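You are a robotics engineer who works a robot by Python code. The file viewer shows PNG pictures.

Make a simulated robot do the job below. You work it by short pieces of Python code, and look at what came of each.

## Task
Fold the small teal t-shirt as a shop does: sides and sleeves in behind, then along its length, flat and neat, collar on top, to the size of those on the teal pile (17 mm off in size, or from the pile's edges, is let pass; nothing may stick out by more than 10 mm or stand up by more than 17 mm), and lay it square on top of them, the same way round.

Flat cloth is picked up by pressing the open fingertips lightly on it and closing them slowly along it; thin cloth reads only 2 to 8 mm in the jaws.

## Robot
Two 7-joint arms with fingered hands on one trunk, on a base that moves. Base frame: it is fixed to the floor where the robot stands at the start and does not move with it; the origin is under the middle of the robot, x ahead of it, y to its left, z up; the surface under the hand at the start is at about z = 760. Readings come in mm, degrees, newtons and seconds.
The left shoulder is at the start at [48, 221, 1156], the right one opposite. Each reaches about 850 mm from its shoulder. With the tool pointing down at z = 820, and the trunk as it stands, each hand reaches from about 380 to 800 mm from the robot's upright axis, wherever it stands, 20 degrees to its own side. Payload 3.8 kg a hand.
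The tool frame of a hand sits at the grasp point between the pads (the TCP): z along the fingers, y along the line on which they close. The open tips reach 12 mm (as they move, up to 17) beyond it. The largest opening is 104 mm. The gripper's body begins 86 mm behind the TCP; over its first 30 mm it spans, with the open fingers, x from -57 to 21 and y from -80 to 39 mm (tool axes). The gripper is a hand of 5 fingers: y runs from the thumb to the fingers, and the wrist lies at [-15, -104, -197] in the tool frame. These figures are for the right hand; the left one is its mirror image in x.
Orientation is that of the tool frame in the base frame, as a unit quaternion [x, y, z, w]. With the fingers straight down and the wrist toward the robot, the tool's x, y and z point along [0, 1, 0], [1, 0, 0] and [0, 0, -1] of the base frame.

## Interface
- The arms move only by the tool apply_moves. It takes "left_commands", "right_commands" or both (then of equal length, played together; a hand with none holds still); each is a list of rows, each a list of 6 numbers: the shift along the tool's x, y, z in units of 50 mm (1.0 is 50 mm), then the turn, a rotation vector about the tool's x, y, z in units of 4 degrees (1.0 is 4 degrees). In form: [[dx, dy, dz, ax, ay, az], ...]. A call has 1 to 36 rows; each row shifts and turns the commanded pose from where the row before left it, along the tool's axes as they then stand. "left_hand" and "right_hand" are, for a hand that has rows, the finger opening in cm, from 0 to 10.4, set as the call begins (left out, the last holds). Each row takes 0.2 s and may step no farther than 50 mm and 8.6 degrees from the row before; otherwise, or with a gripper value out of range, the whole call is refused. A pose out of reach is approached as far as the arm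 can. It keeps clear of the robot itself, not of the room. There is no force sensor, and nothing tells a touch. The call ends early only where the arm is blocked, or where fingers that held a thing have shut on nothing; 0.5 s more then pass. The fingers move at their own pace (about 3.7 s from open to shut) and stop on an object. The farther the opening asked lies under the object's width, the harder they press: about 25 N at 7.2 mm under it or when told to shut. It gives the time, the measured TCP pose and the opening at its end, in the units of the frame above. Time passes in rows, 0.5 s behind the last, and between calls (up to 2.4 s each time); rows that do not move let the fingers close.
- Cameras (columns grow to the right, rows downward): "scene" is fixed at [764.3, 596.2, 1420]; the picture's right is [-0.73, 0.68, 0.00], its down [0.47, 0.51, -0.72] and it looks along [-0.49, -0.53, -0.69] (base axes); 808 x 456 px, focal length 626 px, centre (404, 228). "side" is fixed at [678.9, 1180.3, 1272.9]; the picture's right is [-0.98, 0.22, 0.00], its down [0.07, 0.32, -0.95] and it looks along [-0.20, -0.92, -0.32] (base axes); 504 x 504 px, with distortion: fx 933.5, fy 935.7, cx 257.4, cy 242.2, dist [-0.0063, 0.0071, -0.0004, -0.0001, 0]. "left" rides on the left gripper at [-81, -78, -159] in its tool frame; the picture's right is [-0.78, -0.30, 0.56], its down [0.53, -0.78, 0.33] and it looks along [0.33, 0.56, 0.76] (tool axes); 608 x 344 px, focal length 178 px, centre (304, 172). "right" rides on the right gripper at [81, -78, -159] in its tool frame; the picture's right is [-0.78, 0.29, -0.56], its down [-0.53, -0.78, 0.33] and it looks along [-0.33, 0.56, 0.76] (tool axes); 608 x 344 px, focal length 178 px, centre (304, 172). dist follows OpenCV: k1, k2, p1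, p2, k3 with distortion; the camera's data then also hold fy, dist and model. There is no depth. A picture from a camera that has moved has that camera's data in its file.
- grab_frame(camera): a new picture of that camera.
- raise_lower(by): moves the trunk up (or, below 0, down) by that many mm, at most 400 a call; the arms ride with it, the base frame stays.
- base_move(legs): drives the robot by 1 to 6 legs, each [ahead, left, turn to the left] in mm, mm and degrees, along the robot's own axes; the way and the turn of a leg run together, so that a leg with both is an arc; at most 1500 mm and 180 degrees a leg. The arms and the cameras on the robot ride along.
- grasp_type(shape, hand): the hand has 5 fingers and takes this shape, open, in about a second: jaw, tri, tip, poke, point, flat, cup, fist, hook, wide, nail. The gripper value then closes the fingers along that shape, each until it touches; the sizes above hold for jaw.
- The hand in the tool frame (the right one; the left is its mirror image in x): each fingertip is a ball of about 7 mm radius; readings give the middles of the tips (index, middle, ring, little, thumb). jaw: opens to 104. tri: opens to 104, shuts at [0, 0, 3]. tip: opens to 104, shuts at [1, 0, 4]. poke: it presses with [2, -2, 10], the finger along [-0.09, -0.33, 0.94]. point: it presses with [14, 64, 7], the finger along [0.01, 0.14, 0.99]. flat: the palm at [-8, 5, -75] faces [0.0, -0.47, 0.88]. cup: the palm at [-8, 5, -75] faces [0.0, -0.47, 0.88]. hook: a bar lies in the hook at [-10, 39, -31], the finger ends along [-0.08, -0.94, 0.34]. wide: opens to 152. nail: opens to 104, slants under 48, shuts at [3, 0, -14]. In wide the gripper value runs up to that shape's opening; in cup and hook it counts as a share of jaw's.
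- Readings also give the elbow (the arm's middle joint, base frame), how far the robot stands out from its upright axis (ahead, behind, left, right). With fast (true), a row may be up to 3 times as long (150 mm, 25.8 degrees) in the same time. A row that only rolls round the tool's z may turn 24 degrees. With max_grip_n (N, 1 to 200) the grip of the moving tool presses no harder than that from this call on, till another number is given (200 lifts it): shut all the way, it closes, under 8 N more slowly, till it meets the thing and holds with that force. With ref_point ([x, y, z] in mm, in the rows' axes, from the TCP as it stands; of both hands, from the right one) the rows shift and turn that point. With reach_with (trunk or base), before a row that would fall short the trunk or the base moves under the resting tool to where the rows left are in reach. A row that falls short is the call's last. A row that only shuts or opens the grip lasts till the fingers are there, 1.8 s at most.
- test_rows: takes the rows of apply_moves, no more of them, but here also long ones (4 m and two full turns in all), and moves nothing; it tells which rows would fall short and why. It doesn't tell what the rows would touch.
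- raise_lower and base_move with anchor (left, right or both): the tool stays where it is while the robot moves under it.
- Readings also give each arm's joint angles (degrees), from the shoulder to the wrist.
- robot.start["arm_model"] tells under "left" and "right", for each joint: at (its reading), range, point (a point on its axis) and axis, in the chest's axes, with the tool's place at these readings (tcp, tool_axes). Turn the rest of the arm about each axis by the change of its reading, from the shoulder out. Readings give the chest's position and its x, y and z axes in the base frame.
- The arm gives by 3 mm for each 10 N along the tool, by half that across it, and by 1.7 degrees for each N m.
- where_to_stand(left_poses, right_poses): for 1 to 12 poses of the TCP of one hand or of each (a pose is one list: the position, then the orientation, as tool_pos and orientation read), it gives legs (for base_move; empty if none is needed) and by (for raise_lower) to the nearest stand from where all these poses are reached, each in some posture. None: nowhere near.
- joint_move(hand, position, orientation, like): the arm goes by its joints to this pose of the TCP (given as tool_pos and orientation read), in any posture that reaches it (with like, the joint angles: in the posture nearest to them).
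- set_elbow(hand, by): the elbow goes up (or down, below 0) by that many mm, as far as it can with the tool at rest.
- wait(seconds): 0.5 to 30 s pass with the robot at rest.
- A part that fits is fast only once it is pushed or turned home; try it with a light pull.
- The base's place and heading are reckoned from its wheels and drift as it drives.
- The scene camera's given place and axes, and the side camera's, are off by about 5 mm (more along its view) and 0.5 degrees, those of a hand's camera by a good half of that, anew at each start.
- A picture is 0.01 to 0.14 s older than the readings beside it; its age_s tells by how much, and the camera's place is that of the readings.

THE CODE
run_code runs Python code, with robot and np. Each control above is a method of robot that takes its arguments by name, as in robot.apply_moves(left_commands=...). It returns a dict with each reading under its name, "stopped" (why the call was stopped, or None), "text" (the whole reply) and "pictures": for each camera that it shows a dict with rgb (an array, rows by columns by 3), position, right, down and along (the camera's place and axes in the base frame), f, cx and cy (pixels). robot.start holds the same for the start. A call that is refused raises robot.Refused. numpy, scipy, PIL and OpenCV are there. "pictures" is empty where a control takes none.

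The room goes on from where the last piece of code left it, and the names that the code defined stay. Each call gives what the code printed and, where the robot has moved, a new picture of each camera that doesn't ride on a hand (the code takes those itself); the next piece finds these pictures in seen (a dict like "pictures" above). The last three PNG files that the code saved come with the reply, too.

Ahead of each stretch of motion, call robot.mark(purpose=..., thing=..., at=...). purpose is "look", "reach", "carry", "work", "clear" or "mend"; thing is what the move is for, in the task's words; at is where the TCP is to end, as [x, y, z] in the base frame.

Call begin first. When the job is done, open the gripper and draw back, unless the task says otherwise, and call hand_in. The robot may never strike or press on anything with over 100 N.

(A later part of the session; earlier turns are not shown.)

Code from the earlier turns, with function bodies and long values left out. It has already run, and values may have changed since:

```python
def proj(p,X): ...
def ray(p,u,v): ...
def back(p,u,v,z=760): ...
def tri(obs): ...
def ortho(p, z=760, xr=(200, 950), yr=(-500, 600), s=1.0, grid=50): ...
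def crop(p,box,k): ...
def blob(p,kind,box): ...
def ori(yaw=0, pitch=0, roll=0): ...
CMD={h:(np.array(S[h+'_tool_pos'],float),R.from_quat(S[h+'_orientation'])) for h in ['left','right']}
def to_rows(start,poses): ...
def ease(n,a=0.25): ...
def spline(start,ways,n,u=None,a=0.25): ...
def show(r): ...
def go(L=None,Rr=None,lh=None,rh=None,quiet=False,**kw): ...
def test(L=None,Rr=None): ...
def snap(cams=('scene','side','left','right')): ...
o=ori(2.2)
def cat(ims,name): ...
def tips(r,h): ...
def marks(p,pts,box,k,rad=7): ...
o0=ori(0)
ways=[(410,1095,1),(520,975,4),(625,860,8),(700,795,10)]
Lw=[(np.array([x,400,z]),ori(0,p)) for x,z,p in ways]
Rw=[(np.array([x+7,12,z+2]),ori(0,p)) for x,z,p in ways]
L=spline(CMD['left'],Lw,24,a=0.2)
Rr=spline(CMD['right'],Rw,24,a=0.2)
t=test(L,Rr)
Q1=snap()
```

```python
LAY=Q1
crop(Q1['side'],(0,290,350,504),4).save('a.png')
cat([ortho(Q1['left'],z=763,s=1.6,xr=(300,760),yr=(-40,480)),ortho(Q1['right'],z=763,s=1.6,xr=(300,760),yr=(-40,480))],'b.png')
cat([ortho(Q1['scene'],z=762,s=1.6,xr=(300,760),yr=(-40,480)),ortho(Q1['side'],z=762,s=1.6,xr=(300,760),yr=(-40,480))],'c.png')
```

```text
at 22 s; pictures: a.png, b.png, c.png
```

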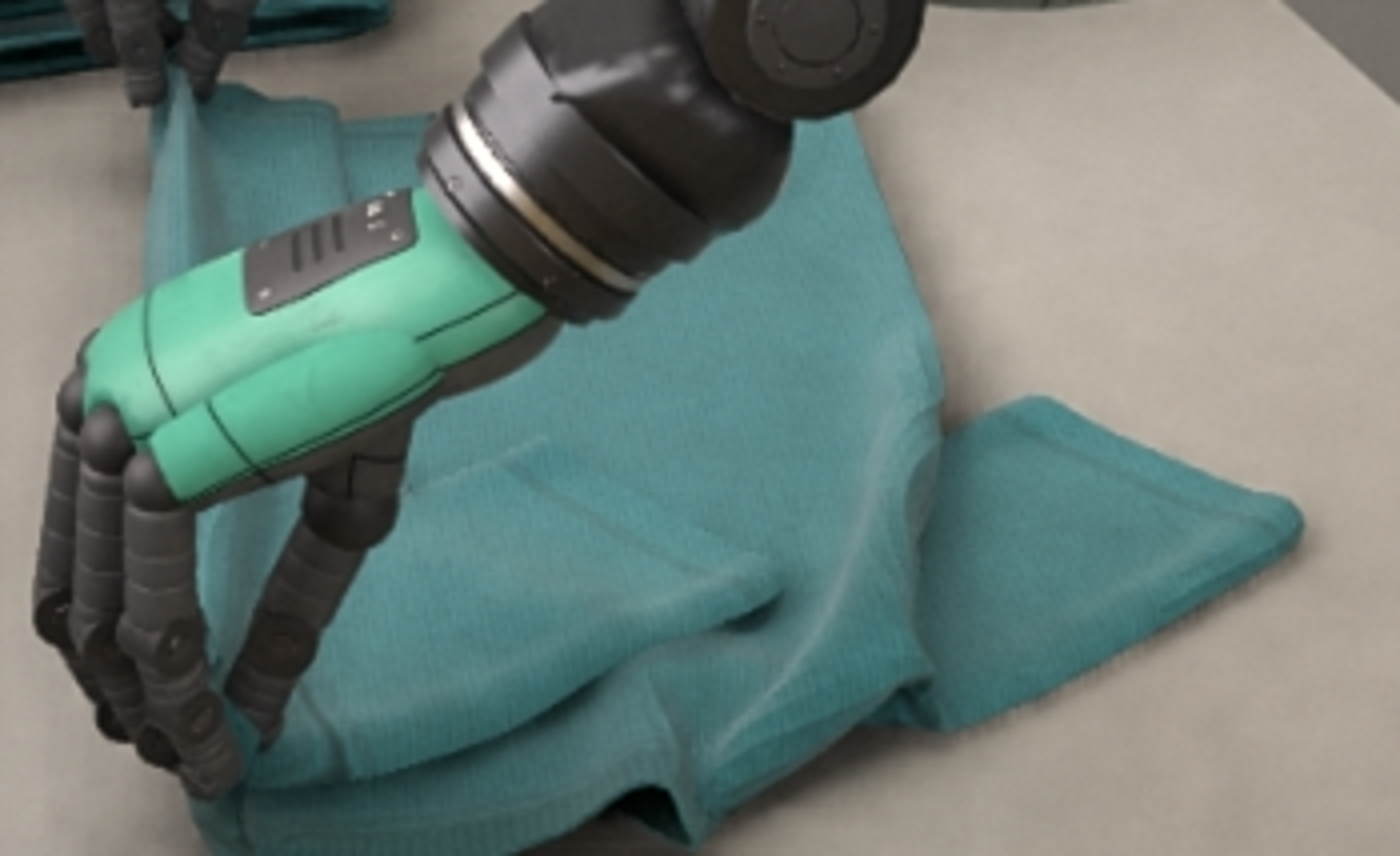

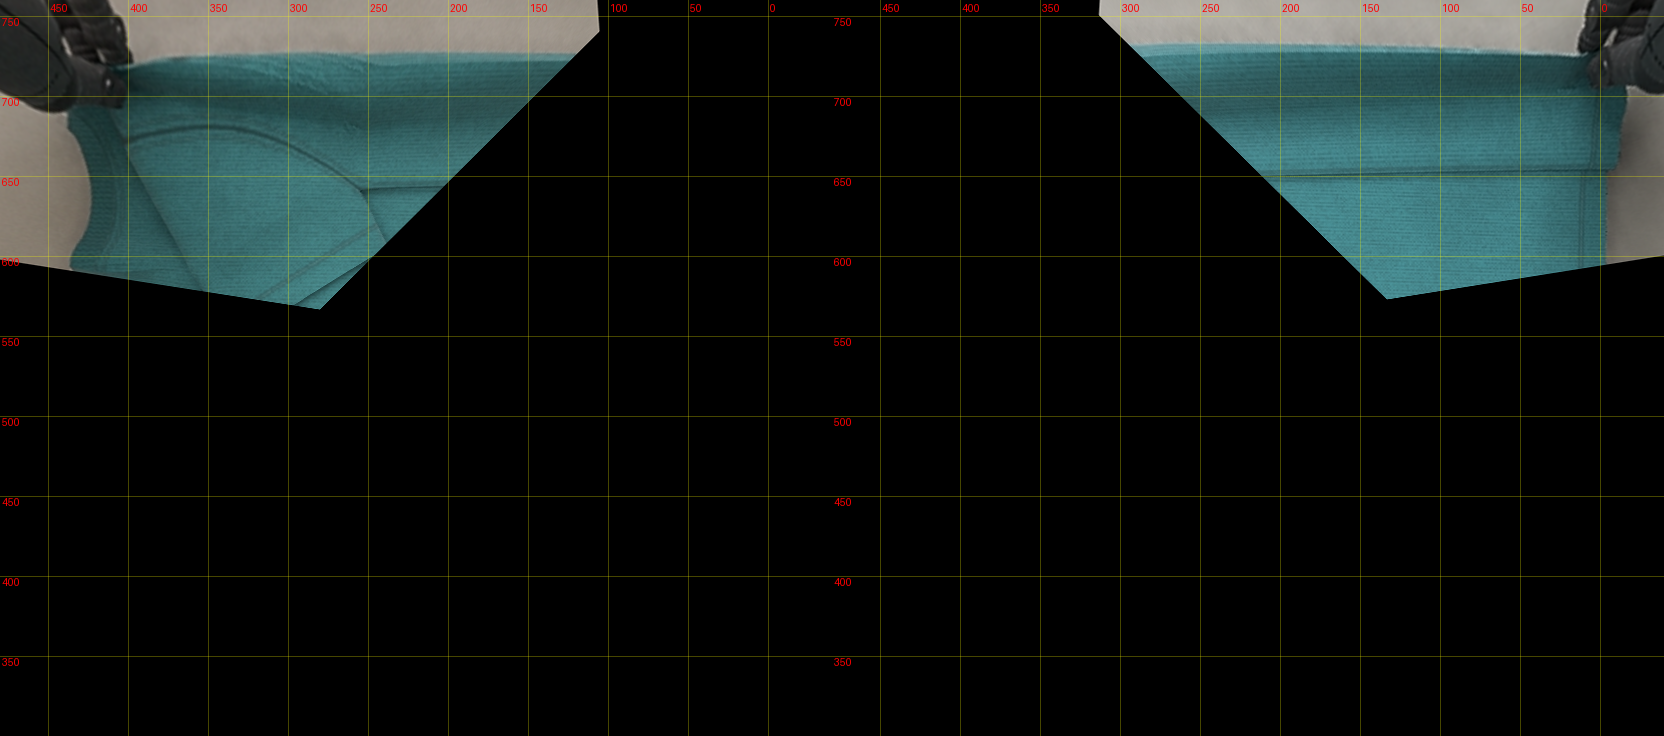

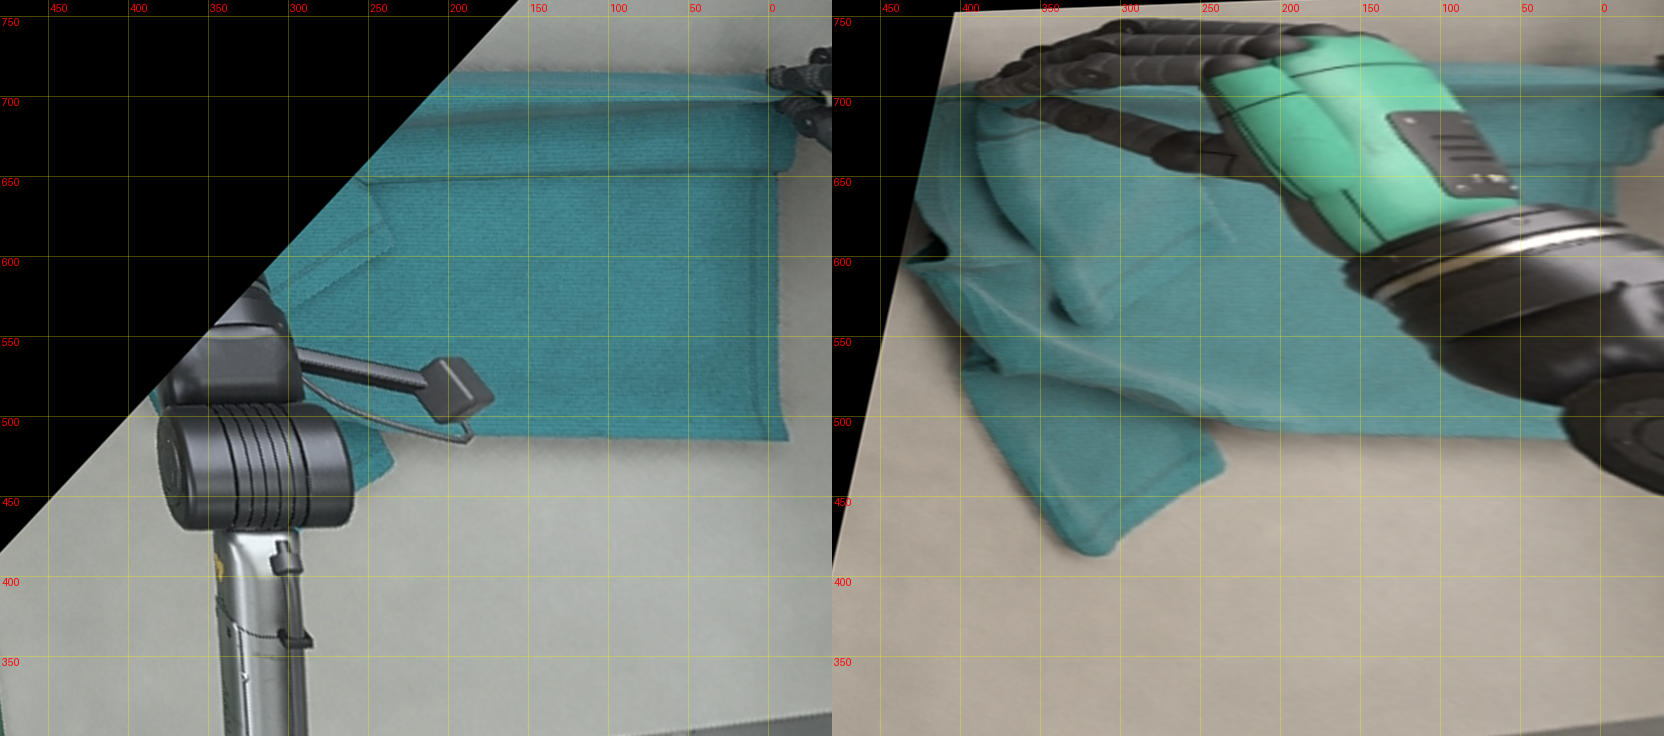

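```python
robot.mark(purpose='work',thing='small teal t-shirt, raise the folded edge and draw the cloth smooth',at=[712,400,905])
ways=[(712,840,13),(712,905,13)]
Lw=[(np.array([x,400,z]),ori(0,p)) for x,z,p in ways]
Rw=[(np.array([x+7,12,z+2]),ori(0,p)) for x,z,p in ways]
L=spline(CMD['left'],Lw,8,a=0.3);Rr=spline(CMD['right'],Rw,8,a=0.3)
t=test(L,Rr)
if 'every row is in reach' in t['text']:
    r=go(L,Rr)
Q1=snap()
crop(Q1['side'],(0,290,350,504),4).save('a.png')
cat([ortho(Q1['scene'],z=762,s=1.6,xr=(300,760),yr=(-40,480)),ortho(Q1['side'],z=762,s=1.6,xr=(300,760),yr=(-40,480))],'c.png')
```

```text
every row is in reach
left fingertips at the last pose, as now bent (base frame): [[718.0, 393.0, 902.0], [717.0, 410.0, 902.0], [711.0, 427.0, 904.0], [710.0, 443.0, 918.0], [703.0, 399.0, 899.0]]
right fingertips at the last pose, as now bent (base frame): [[725.0, 18.0, 904.0], [724.0, 0.0, 905.0], [719.0, -17.0, 908.0], [718.0, -32.0, 920.0], [712.0, 11.0, 902.0]]
left [712.3 399.5 904.6] err [ 0.3 -0.5 -0.4] rot [-0.2 -0.1 -0.1] w 0.0 j [57.1, 40.6, -27.8, 63.3, 46.9, -51.7, 1.7] elb [240.1, 400.8, 1026.0]
right [719.2  11.4 907.6] err [ 0.2 -0.6  0.6] rot [0.2 0.  0.1] w 0.0 j [97.3, 6.9, -105.5, 57.0, -130.1, 50.6, -107.7] elb [340.9, -228.0, 1147.0]
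t 23.9 stopped None chest [8.4, 0.1, 1160.9] base [-1.3, 3.4, 0.2]
at 25 s; pictures: scene, side, a.png, c.png
```

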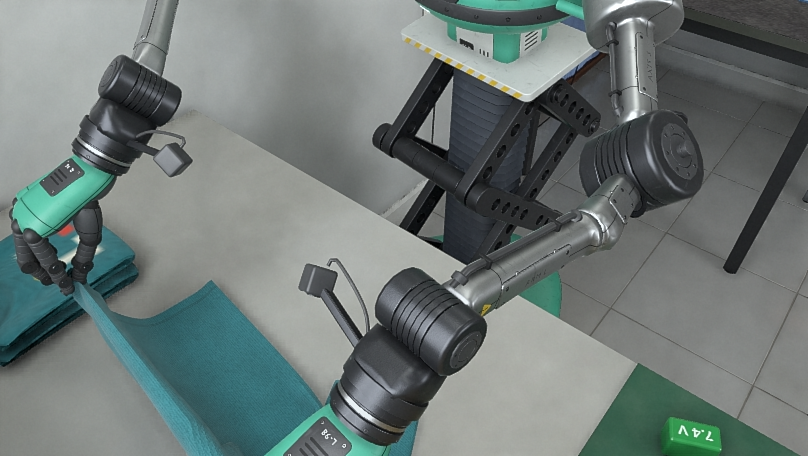

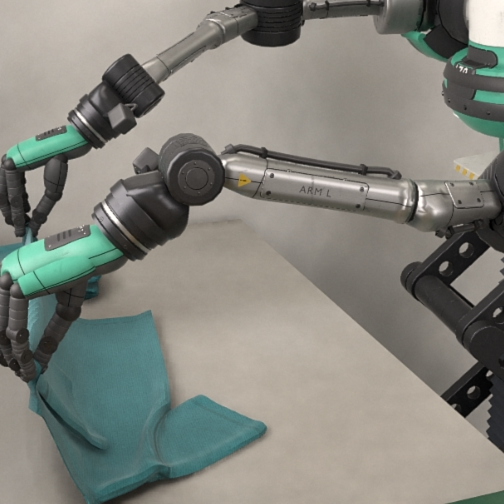

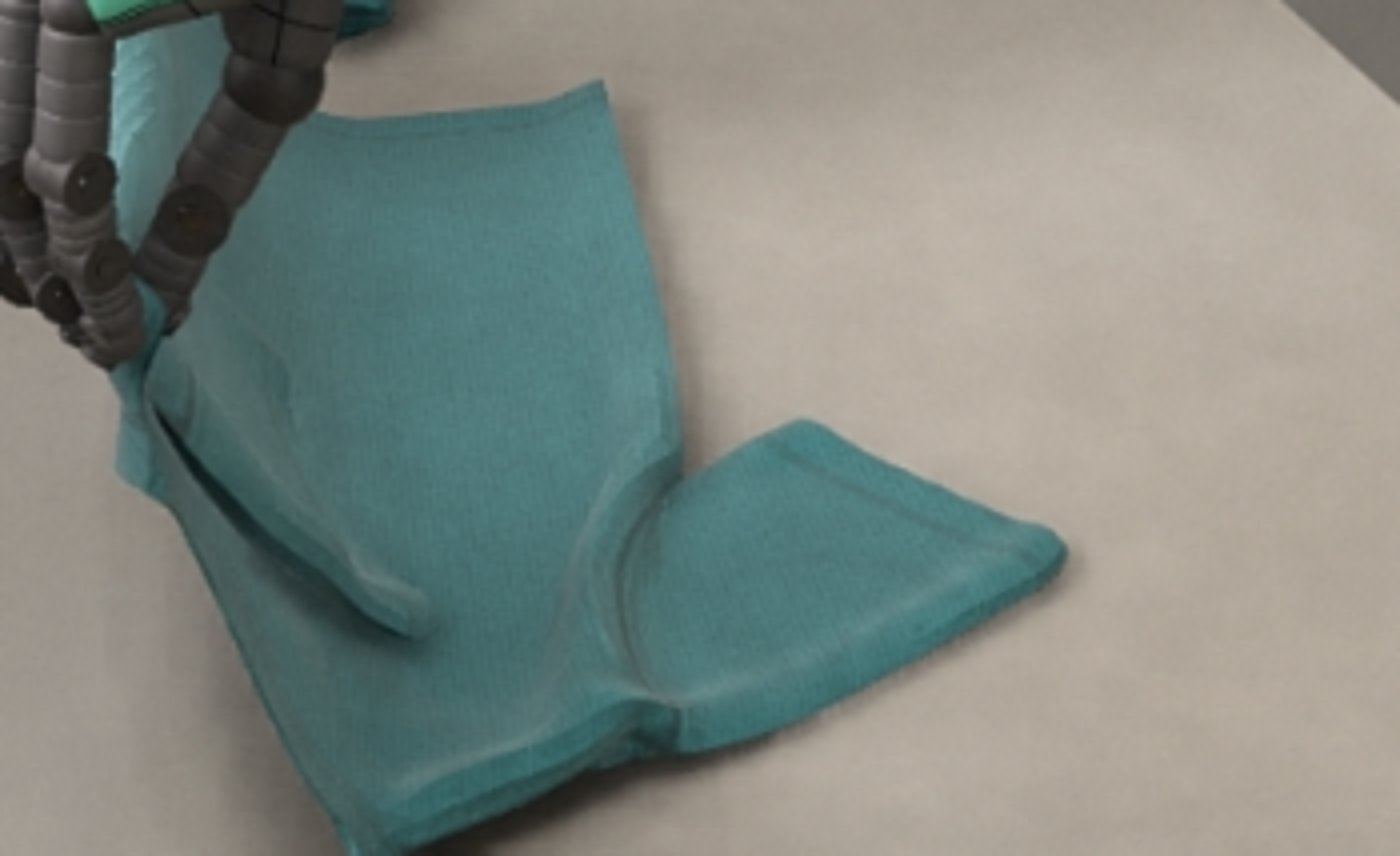

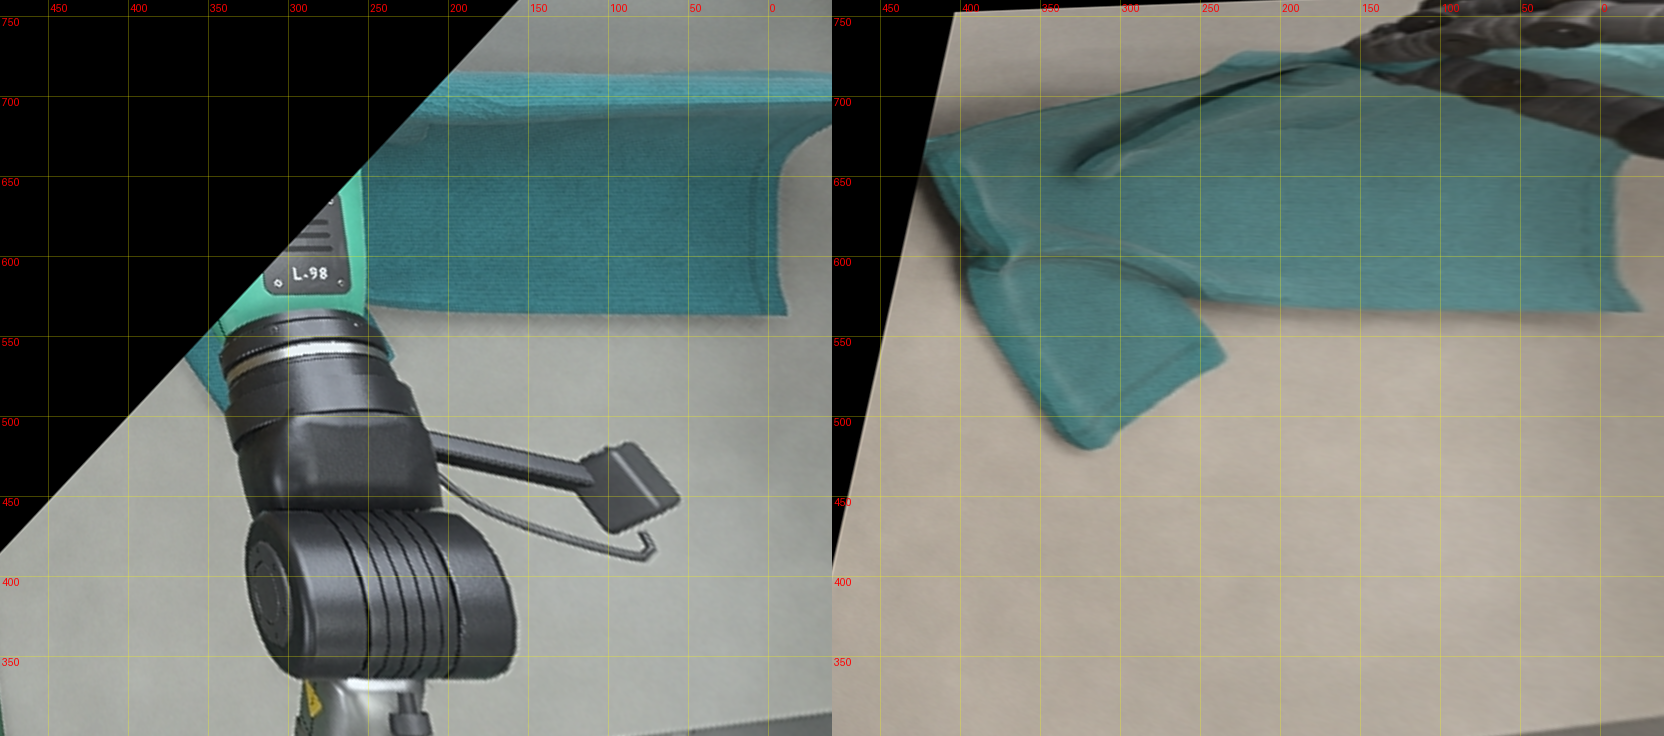

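```python
cat([crop(Q1['left'],(200,0,608,344),2),crop(Q1['right'],(0,0,408,344),2)],'a.png')
crop(Q1['side'],(70,380,280,504),7).save('b.png')
print(tri([(Q1['scene'],212.5,280.5),(Q1['side'],150.7,310)]))
print(tri([(LAY['scene'],259,252),(LAY['side'],211,314)]))
```

```text
(array([566.96575656,   1.40356142, 773.64417299]), [array([-0.5,  0.5]), array([ 0.6, -0.3])])
(array([479.75754384, -23.05761547, 749.45865438]), [array([-0.5,  0.5]), array([ 0.6, -0.4])])
at 25 s; pictures: a.png, b.png
```

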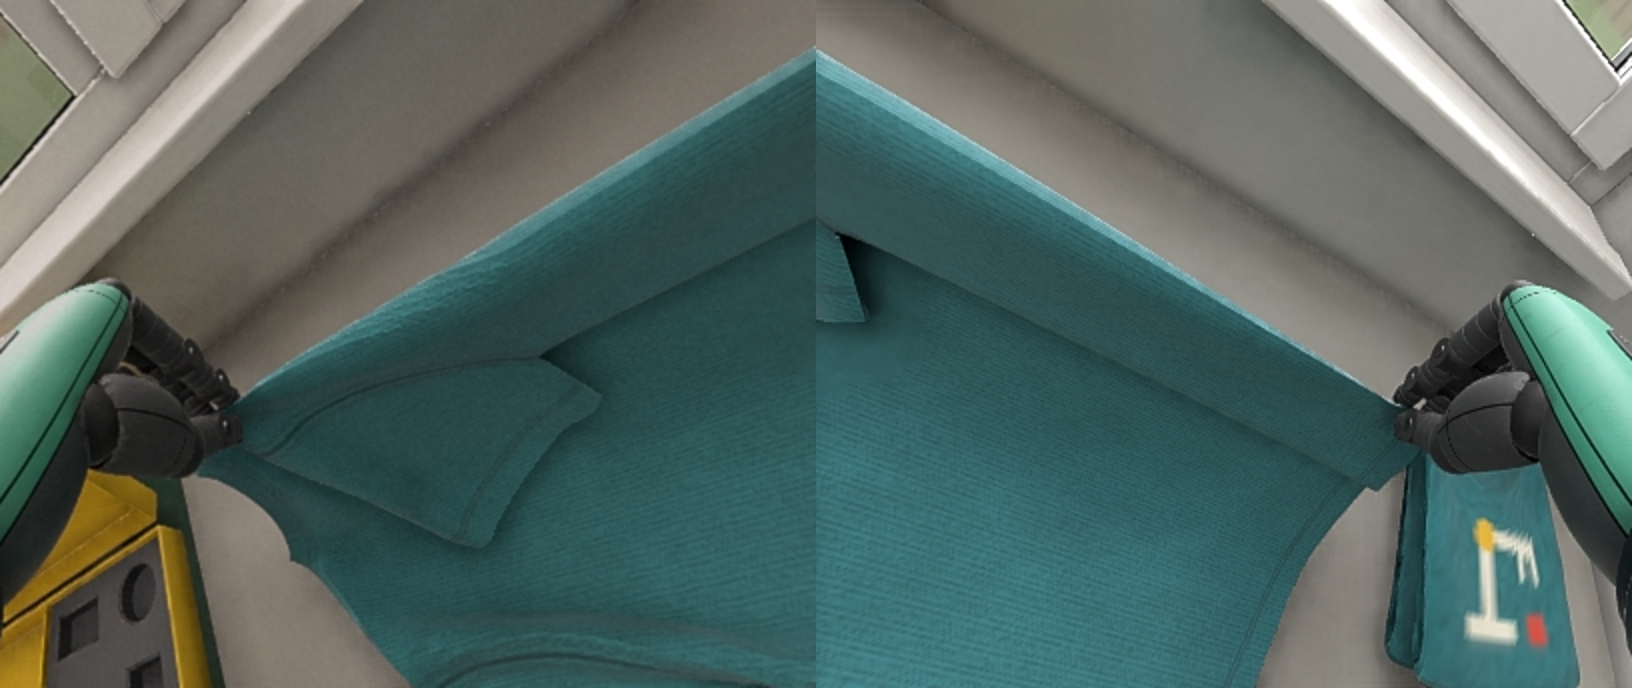

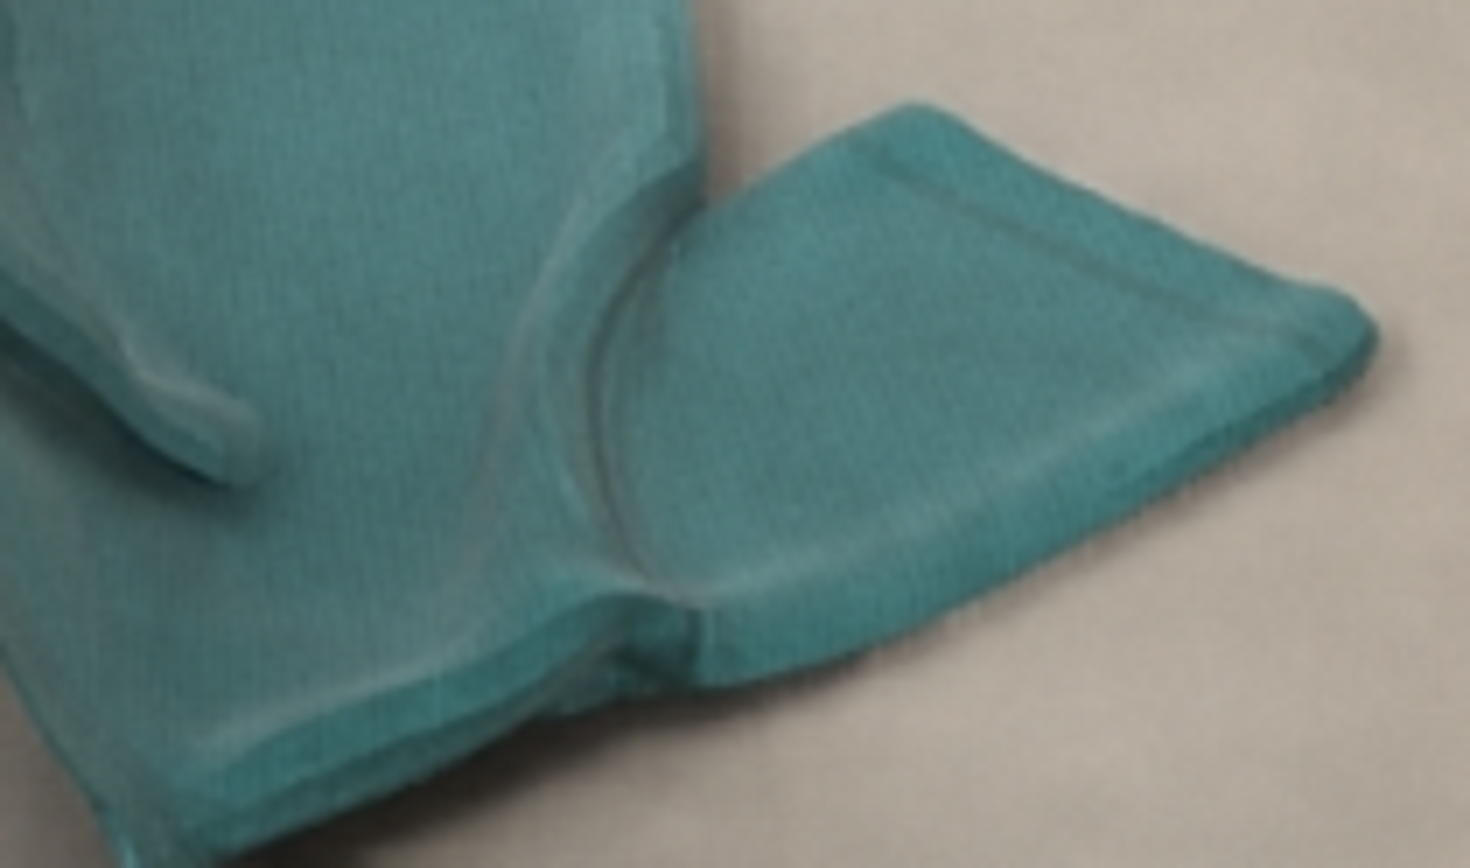

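```python
robot.mark(purpose='mend',thing='small teal t-shirt, let the tuck at the sleeve fall out',at=[335,400,1118])
def pair(ways,dx=7,dz=2,yl=400,yr=12):
    return [(np.array([x,yl,z]),ori(0,p)) for x,z,p in ways],[(np.array([x+dx,yr,z+dz]),ori(0,p)) for x,z,p in ways]
Lw,Rw=pair([(630,1005,9),(520,1095,5),(430,1120,2),(335,1118,0)])
L=spline(CMD['left'],Lw,19,a=0.3);Rr=spline(CMD['right'],Rw,19,a=0.3)
t=test(L,Rr)
if 'every row is in reach' in t['text']:
    r=go(L,Rr)
Q1=snap()
cat([crop(Q1['side'],(290,100,490,440),3),crop(Q1['scene'],(400,60,700,350),3)],'a.png')
```

```text
every row is in reach
left fingertips at the last pose, as now bent (base frame): [[340.0, 393.0, 1114.0], [339.0, 410.0, 1114.0], [334.0, 427.0, 1118.0], [336.0, 443.0, 1131.0], [325.0, 399.0, 1115.0]]
right fingertips at the last pose, as now bent (base frame): [[348.0, 18.0, 1116.0], [346.0, 0.0, 1117.0], [342.0, -17.0, 1121.0], [343.0, -32.0, 1133.0], [334.0, 11.0, 1117.0]]
left [ 334.4  399.9 1118.3] err [-0.6 -0.1  0.3] rot [-0.1 -0.2  0. ] w 0.0 j [0.9, 64.3, 56.9, 131.6, 82.5, -109.2, 20.4] elb [52.0, 494.9, 1049.0]
right [ 341.4   11.4 1120.3] err [-0.6 -0.6  0.3] rot [-0.1 -0.2  0. ] w 0.0 j [128.6, 27.3, -82.0, 127.2, -91.4, 97.5, -80.7] elb [280.1, -328.9, 1298.8]
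t 29.4 stopped None chest [8.6, 0.2, 1159.7] base [-1.3, 3.4, 0.2]
at 30 s; pictures: scene, side, a.png
```

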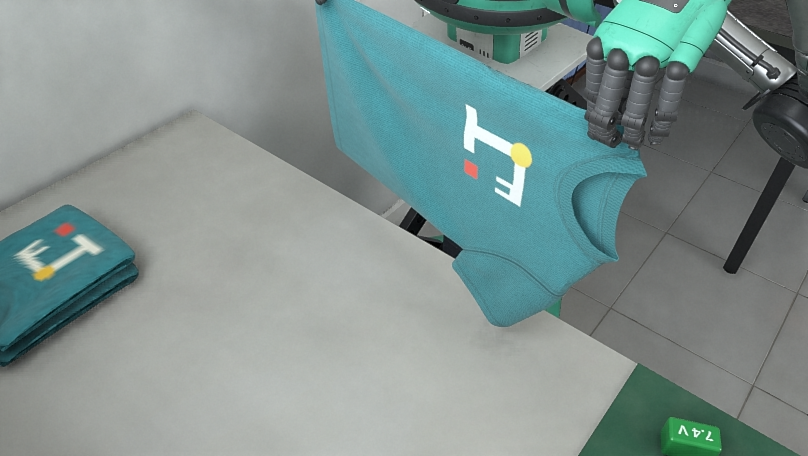

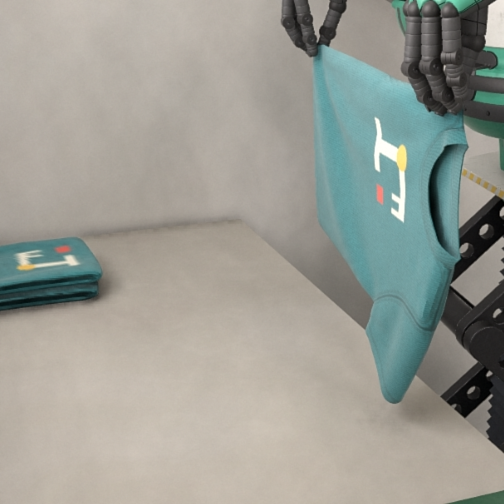

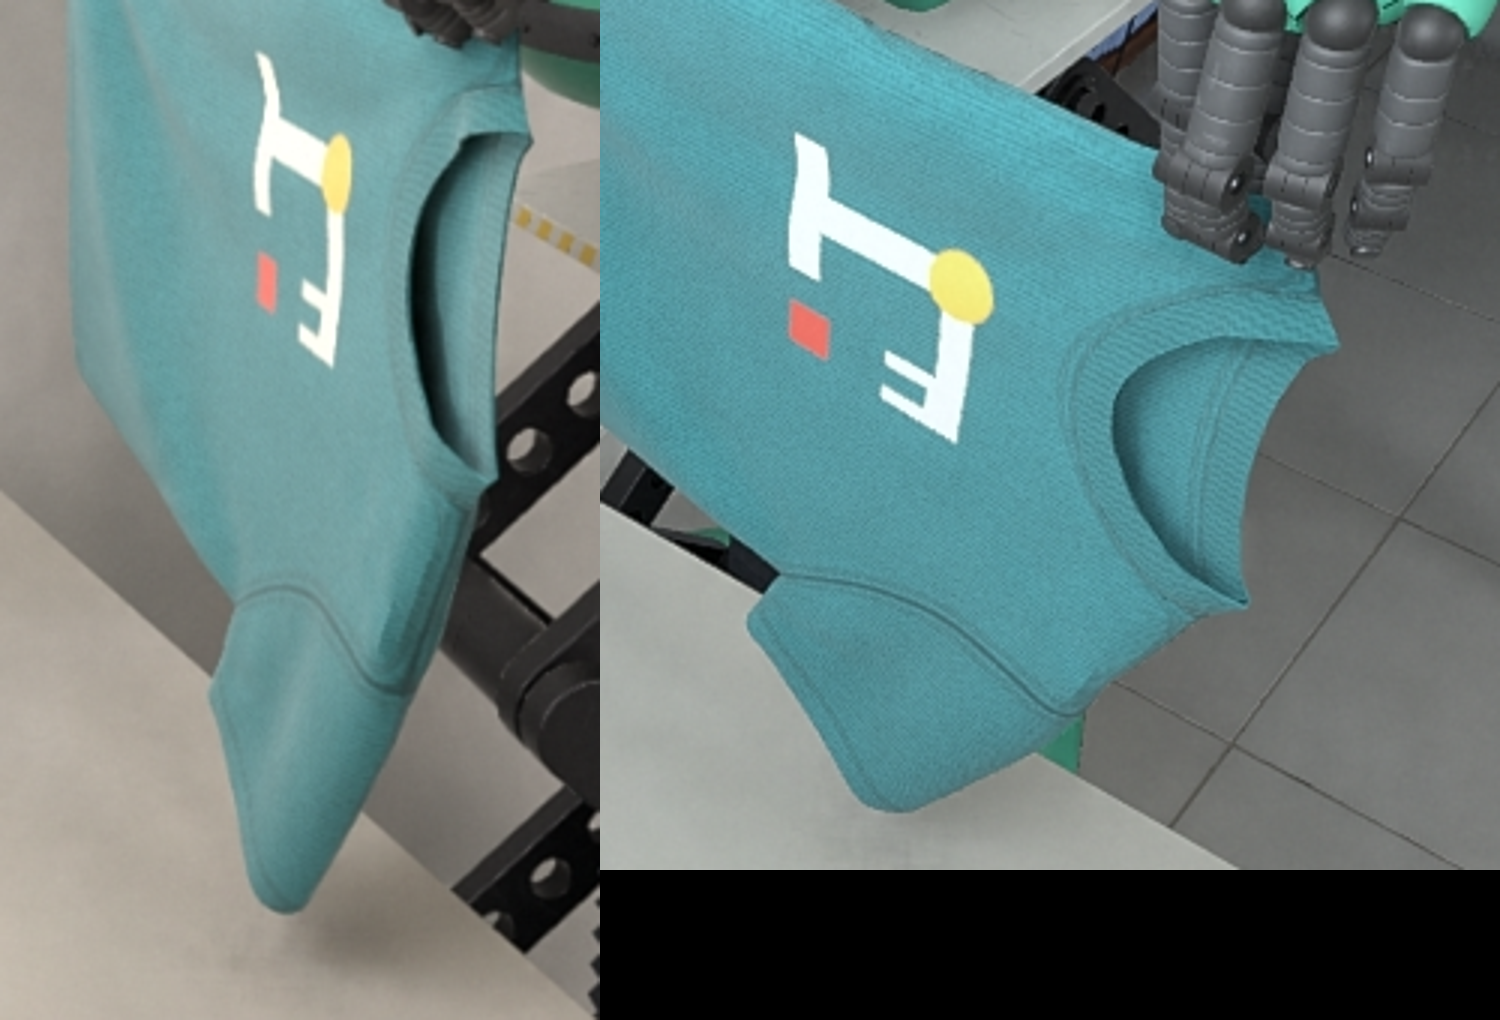

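```python
robot.mark(purpose='work',thing='small teal t-shirt, lay the second side and sleeve on the table',at=[640,400,905])
Lw,Rw=pair([(375,1103,0),(440,1085,1),(495,1055,2),(555,1002,4),(605,948,6),(640,905,8)])
L=spline(CMD['left'],Lw,19,a=0.25);Rr=spline(CMD['right'],Rw,19,a=0.25)
t=test(L,Rr)
if 'every row is in reach' in t['text']:
    r=go(L,Rr)
Q1=snap()
crop(Q1['side'],(40,290,390,504),4).save('a.png')
cat([ortho(Q1['scene'],z=762,s=1.6,xr=(300,760),yr=(-40,480)),ortho(Q1['side'],z=762,s=1.6,xr=(300,760),yr=(-40,480))],'c.png')
cat([ortho(Q1['left'],z=762,s=1.6,xr=(300,760),yr=(-40,480)),ortho(Q1['right'],z=762,s=1.6,xr=(300,760),yr=(-40,480))],'b.png')
```

```text
every row is in reach
left fingertips at the last pose, as now bent (base frame): [[645.0, 393.0, 901.0], [645.0, 410.0, 901.0], [639.0, 427.0, 905.0], [639.0, 443.0, 918.0], [631.0, 399.0, 900.0]]
right fingertips at the last pose, as now bent (base frame): [[653.0, 18.0, 904.0], [652.0, 0.0, 905.0], [647.0, -17.0, 908.0], [647.0, -32.0, 920.0], [640.0, 11.0, 903.0]]
left [640.1 399.4 904.9] err [ 0.1 -0.6 -0.1] rot [-0.   0.1  0.1] w 0.0 j [-51.0, 125.1, 31.1, 82.7, 87.7, -19.9, 34.1] elb [215.0, 451.0, 1228.9]
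right [647.   11.5 908. ] err [ 0.  -0.5  1. ] rot [ 0.1 -0.2  0.1] w 0.0 j [101.2, 15.0, -106.5, 77.8, -129.2, 59.6, -100.1] elb [337.0, -269.0, 1167.0]
t 34.6 stopped None chest [8.1, 0.1, 1161.4] base [-1.3, 3.4, 0.2]
at 35 s; pictures: scene, side, a.png, c.png, b.png
```

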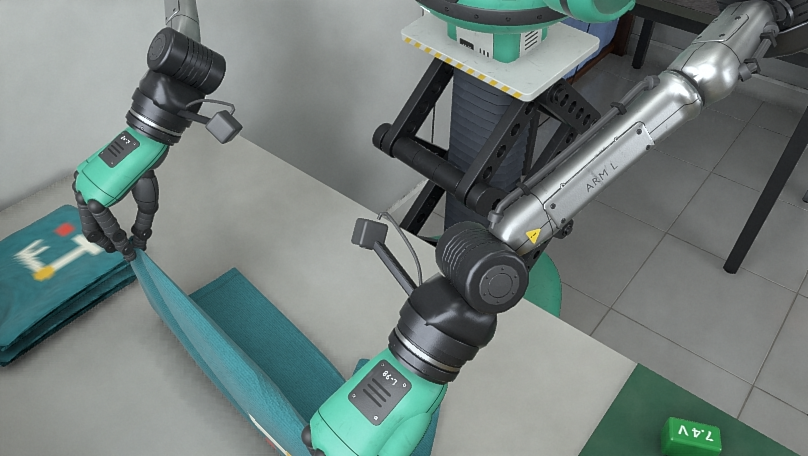

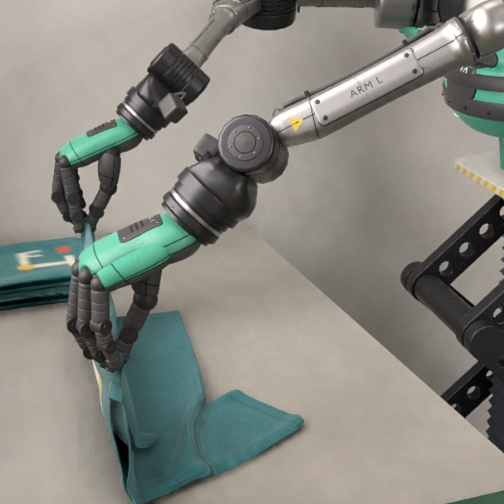

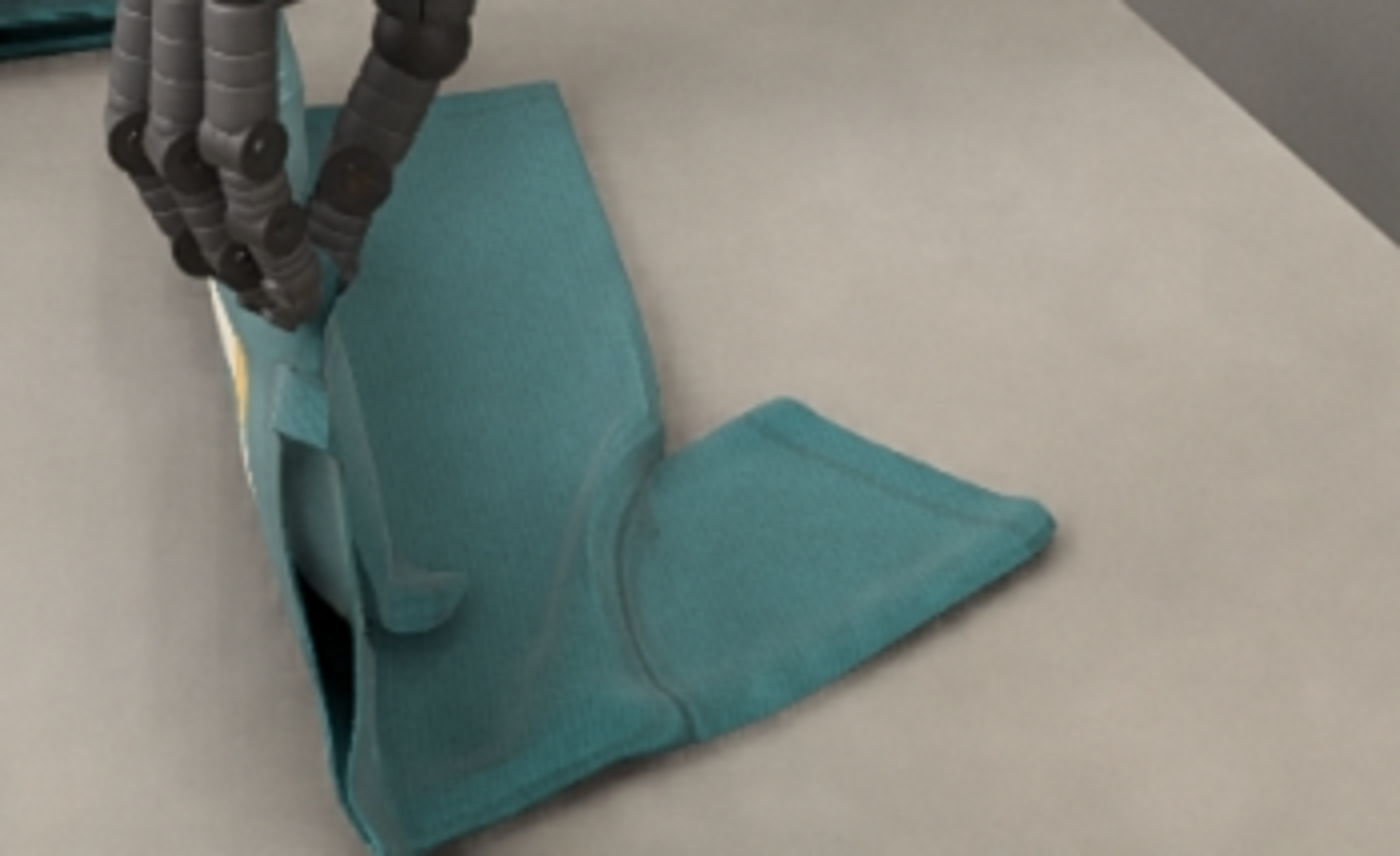

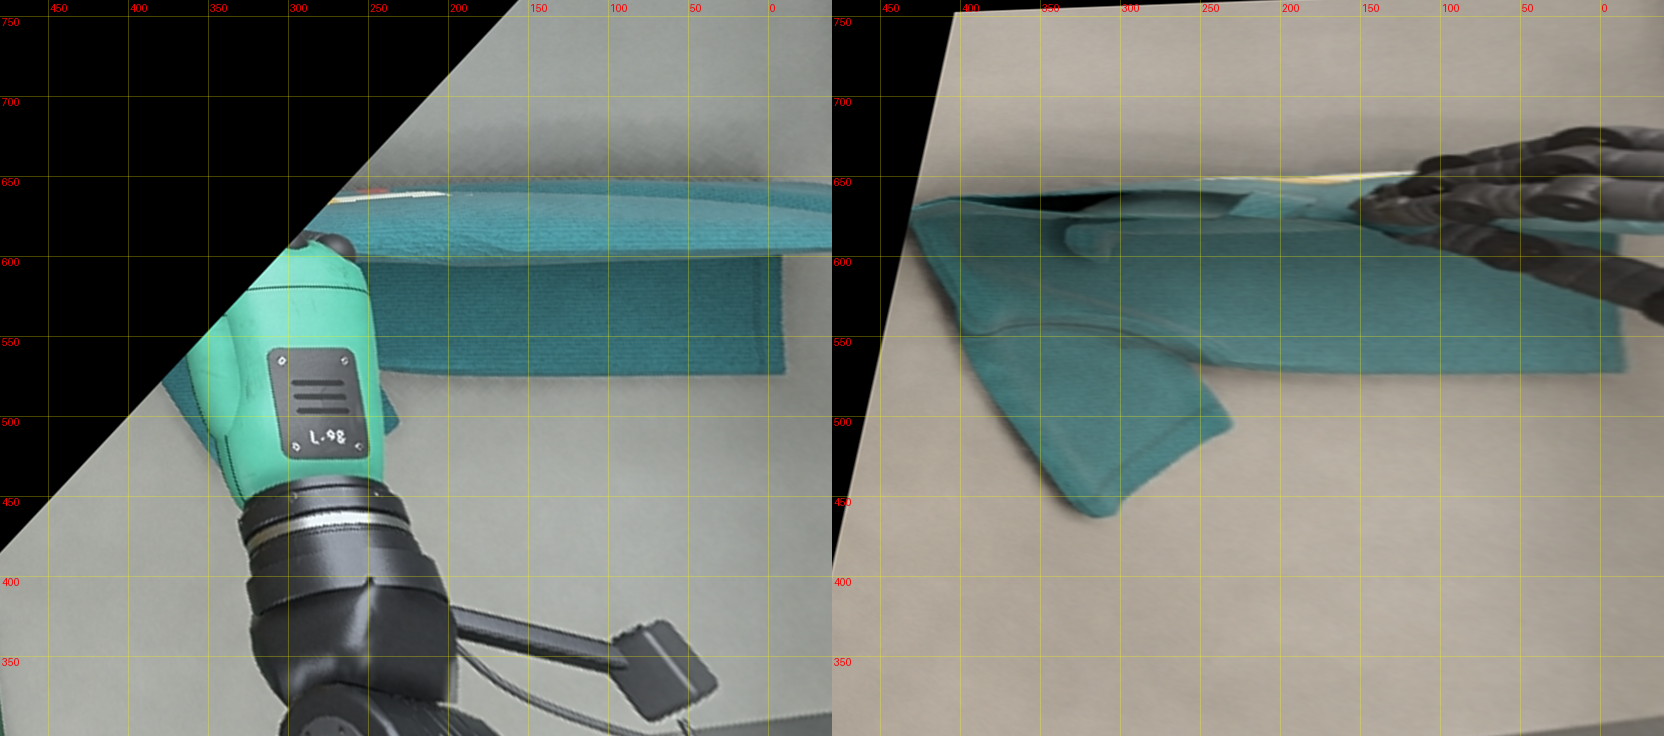

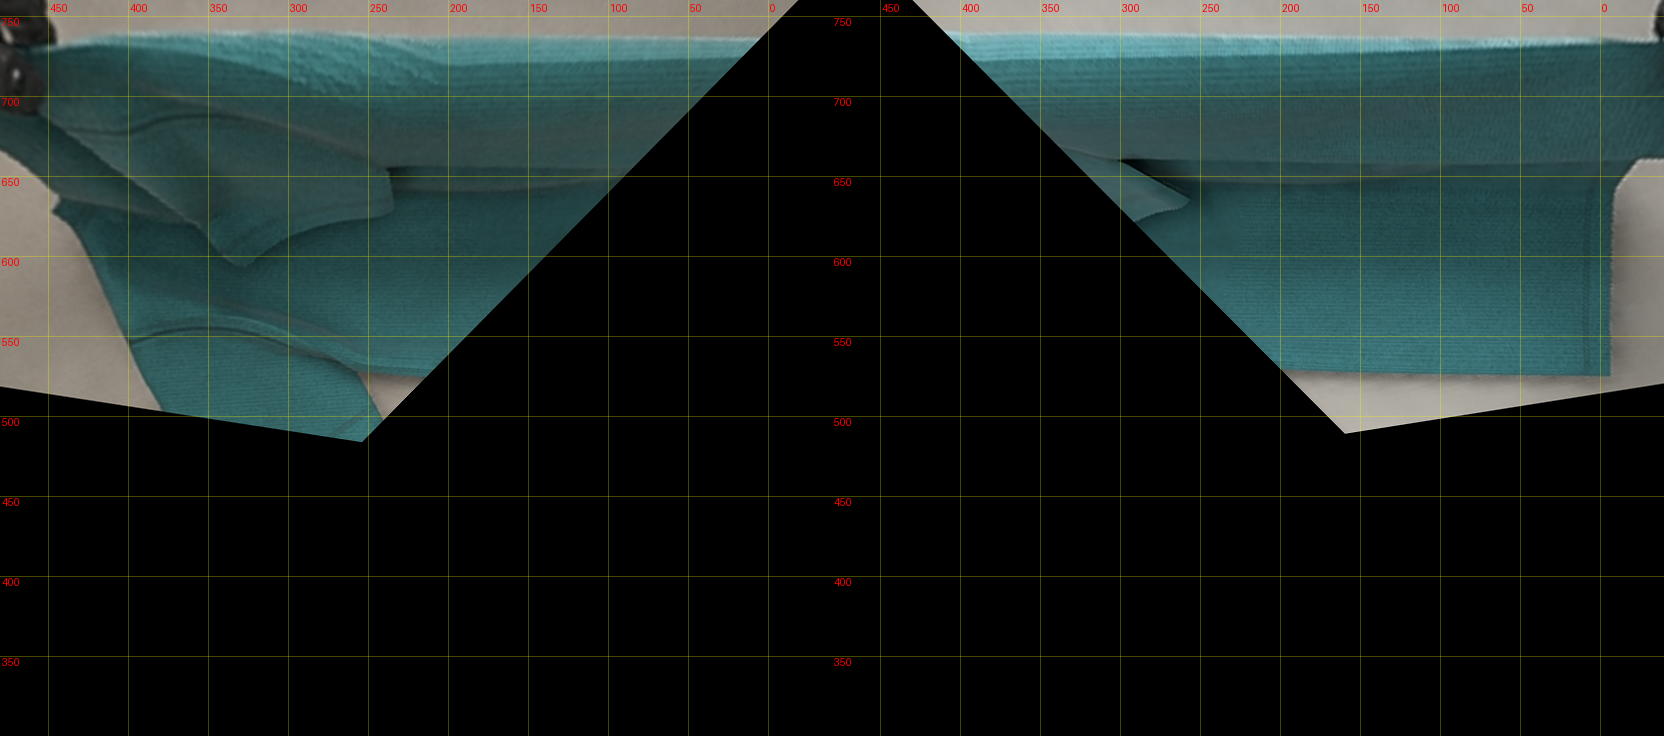

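```python
robot.mark(purpose='work',thing='small teal t-shirt, fold the body over the second side and sleeve',at=[421,400,784])
Lw,Rw=pair([(588,882,14),(533,848,21),(483,820,27),(452,801,31),(432,790,33)])
L=spline(CMD['left'],Lw,19,a=0.25);Rr=spline(CMD['right'],Rw,19,a=0.25)
t=test(L,Rr)
if 'every row is in reach' in t['text']:
    r=go(L,Rr)
Q1=snap()
crop(Q1['side'],(40,290,390,504),4).save('a.png')
cat([ortho(Q1['scene'],z=772,s=1.6,xr=(300,760),yr=(-40,480)),ortho(Q1['side'],z=772,s=1.6,xr=(300,760),yr=(-40,480))],'c.png')
cat([crop(Q1['left'],(200,0,608,344),2),crop(Q1['right'],(0,0,408,344),2)],'b.png')
```

```text
every row is in reach
left fingertips at the last pose, as now bent (base frame): [[439.0, 393.0, 789.0], [438.0, 410.0, 789.0], [431.0, 427.0, 789.0], [426.0, 443.0, 801.0], [425.0, 399.0, 782.0]]
right fingertips at the last pose, as now bent (base frame): [[446.0, 19.0, 791.0], [445.0, 1.0, 792.0], [439.0, -16.0, 793.0], [434.0, -31.0, 803.0], [435.0, 12.0, 785.0]]
left [431.4 399.7 790.1] err [-0.6 -0.3  0.1] rot [-0.1  0.3 -0.3] w 0.0 j [-43.7, 54.5, 18.0, 117.8, -37.5, -12.4, 93.0] elb [-61.0, 464.1, 1032.0]
right [439.7  11.7 792.3] err [ 0.7 -0.3  0.3] rot [ 0.   0.3 -0.1] w 0.0 j [101.8, -1.7, -141.4, 114.2, -163.6, 95.3, -33.9] elb [340.1, -193.9, 1152.9]
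t 39.1 stopped None chest [8.6, 0.2, 1159.9] base [-1.3, 3.4, 0.2]
at 39 s; pictures: scene, side, a.png, c.png, b.png
```

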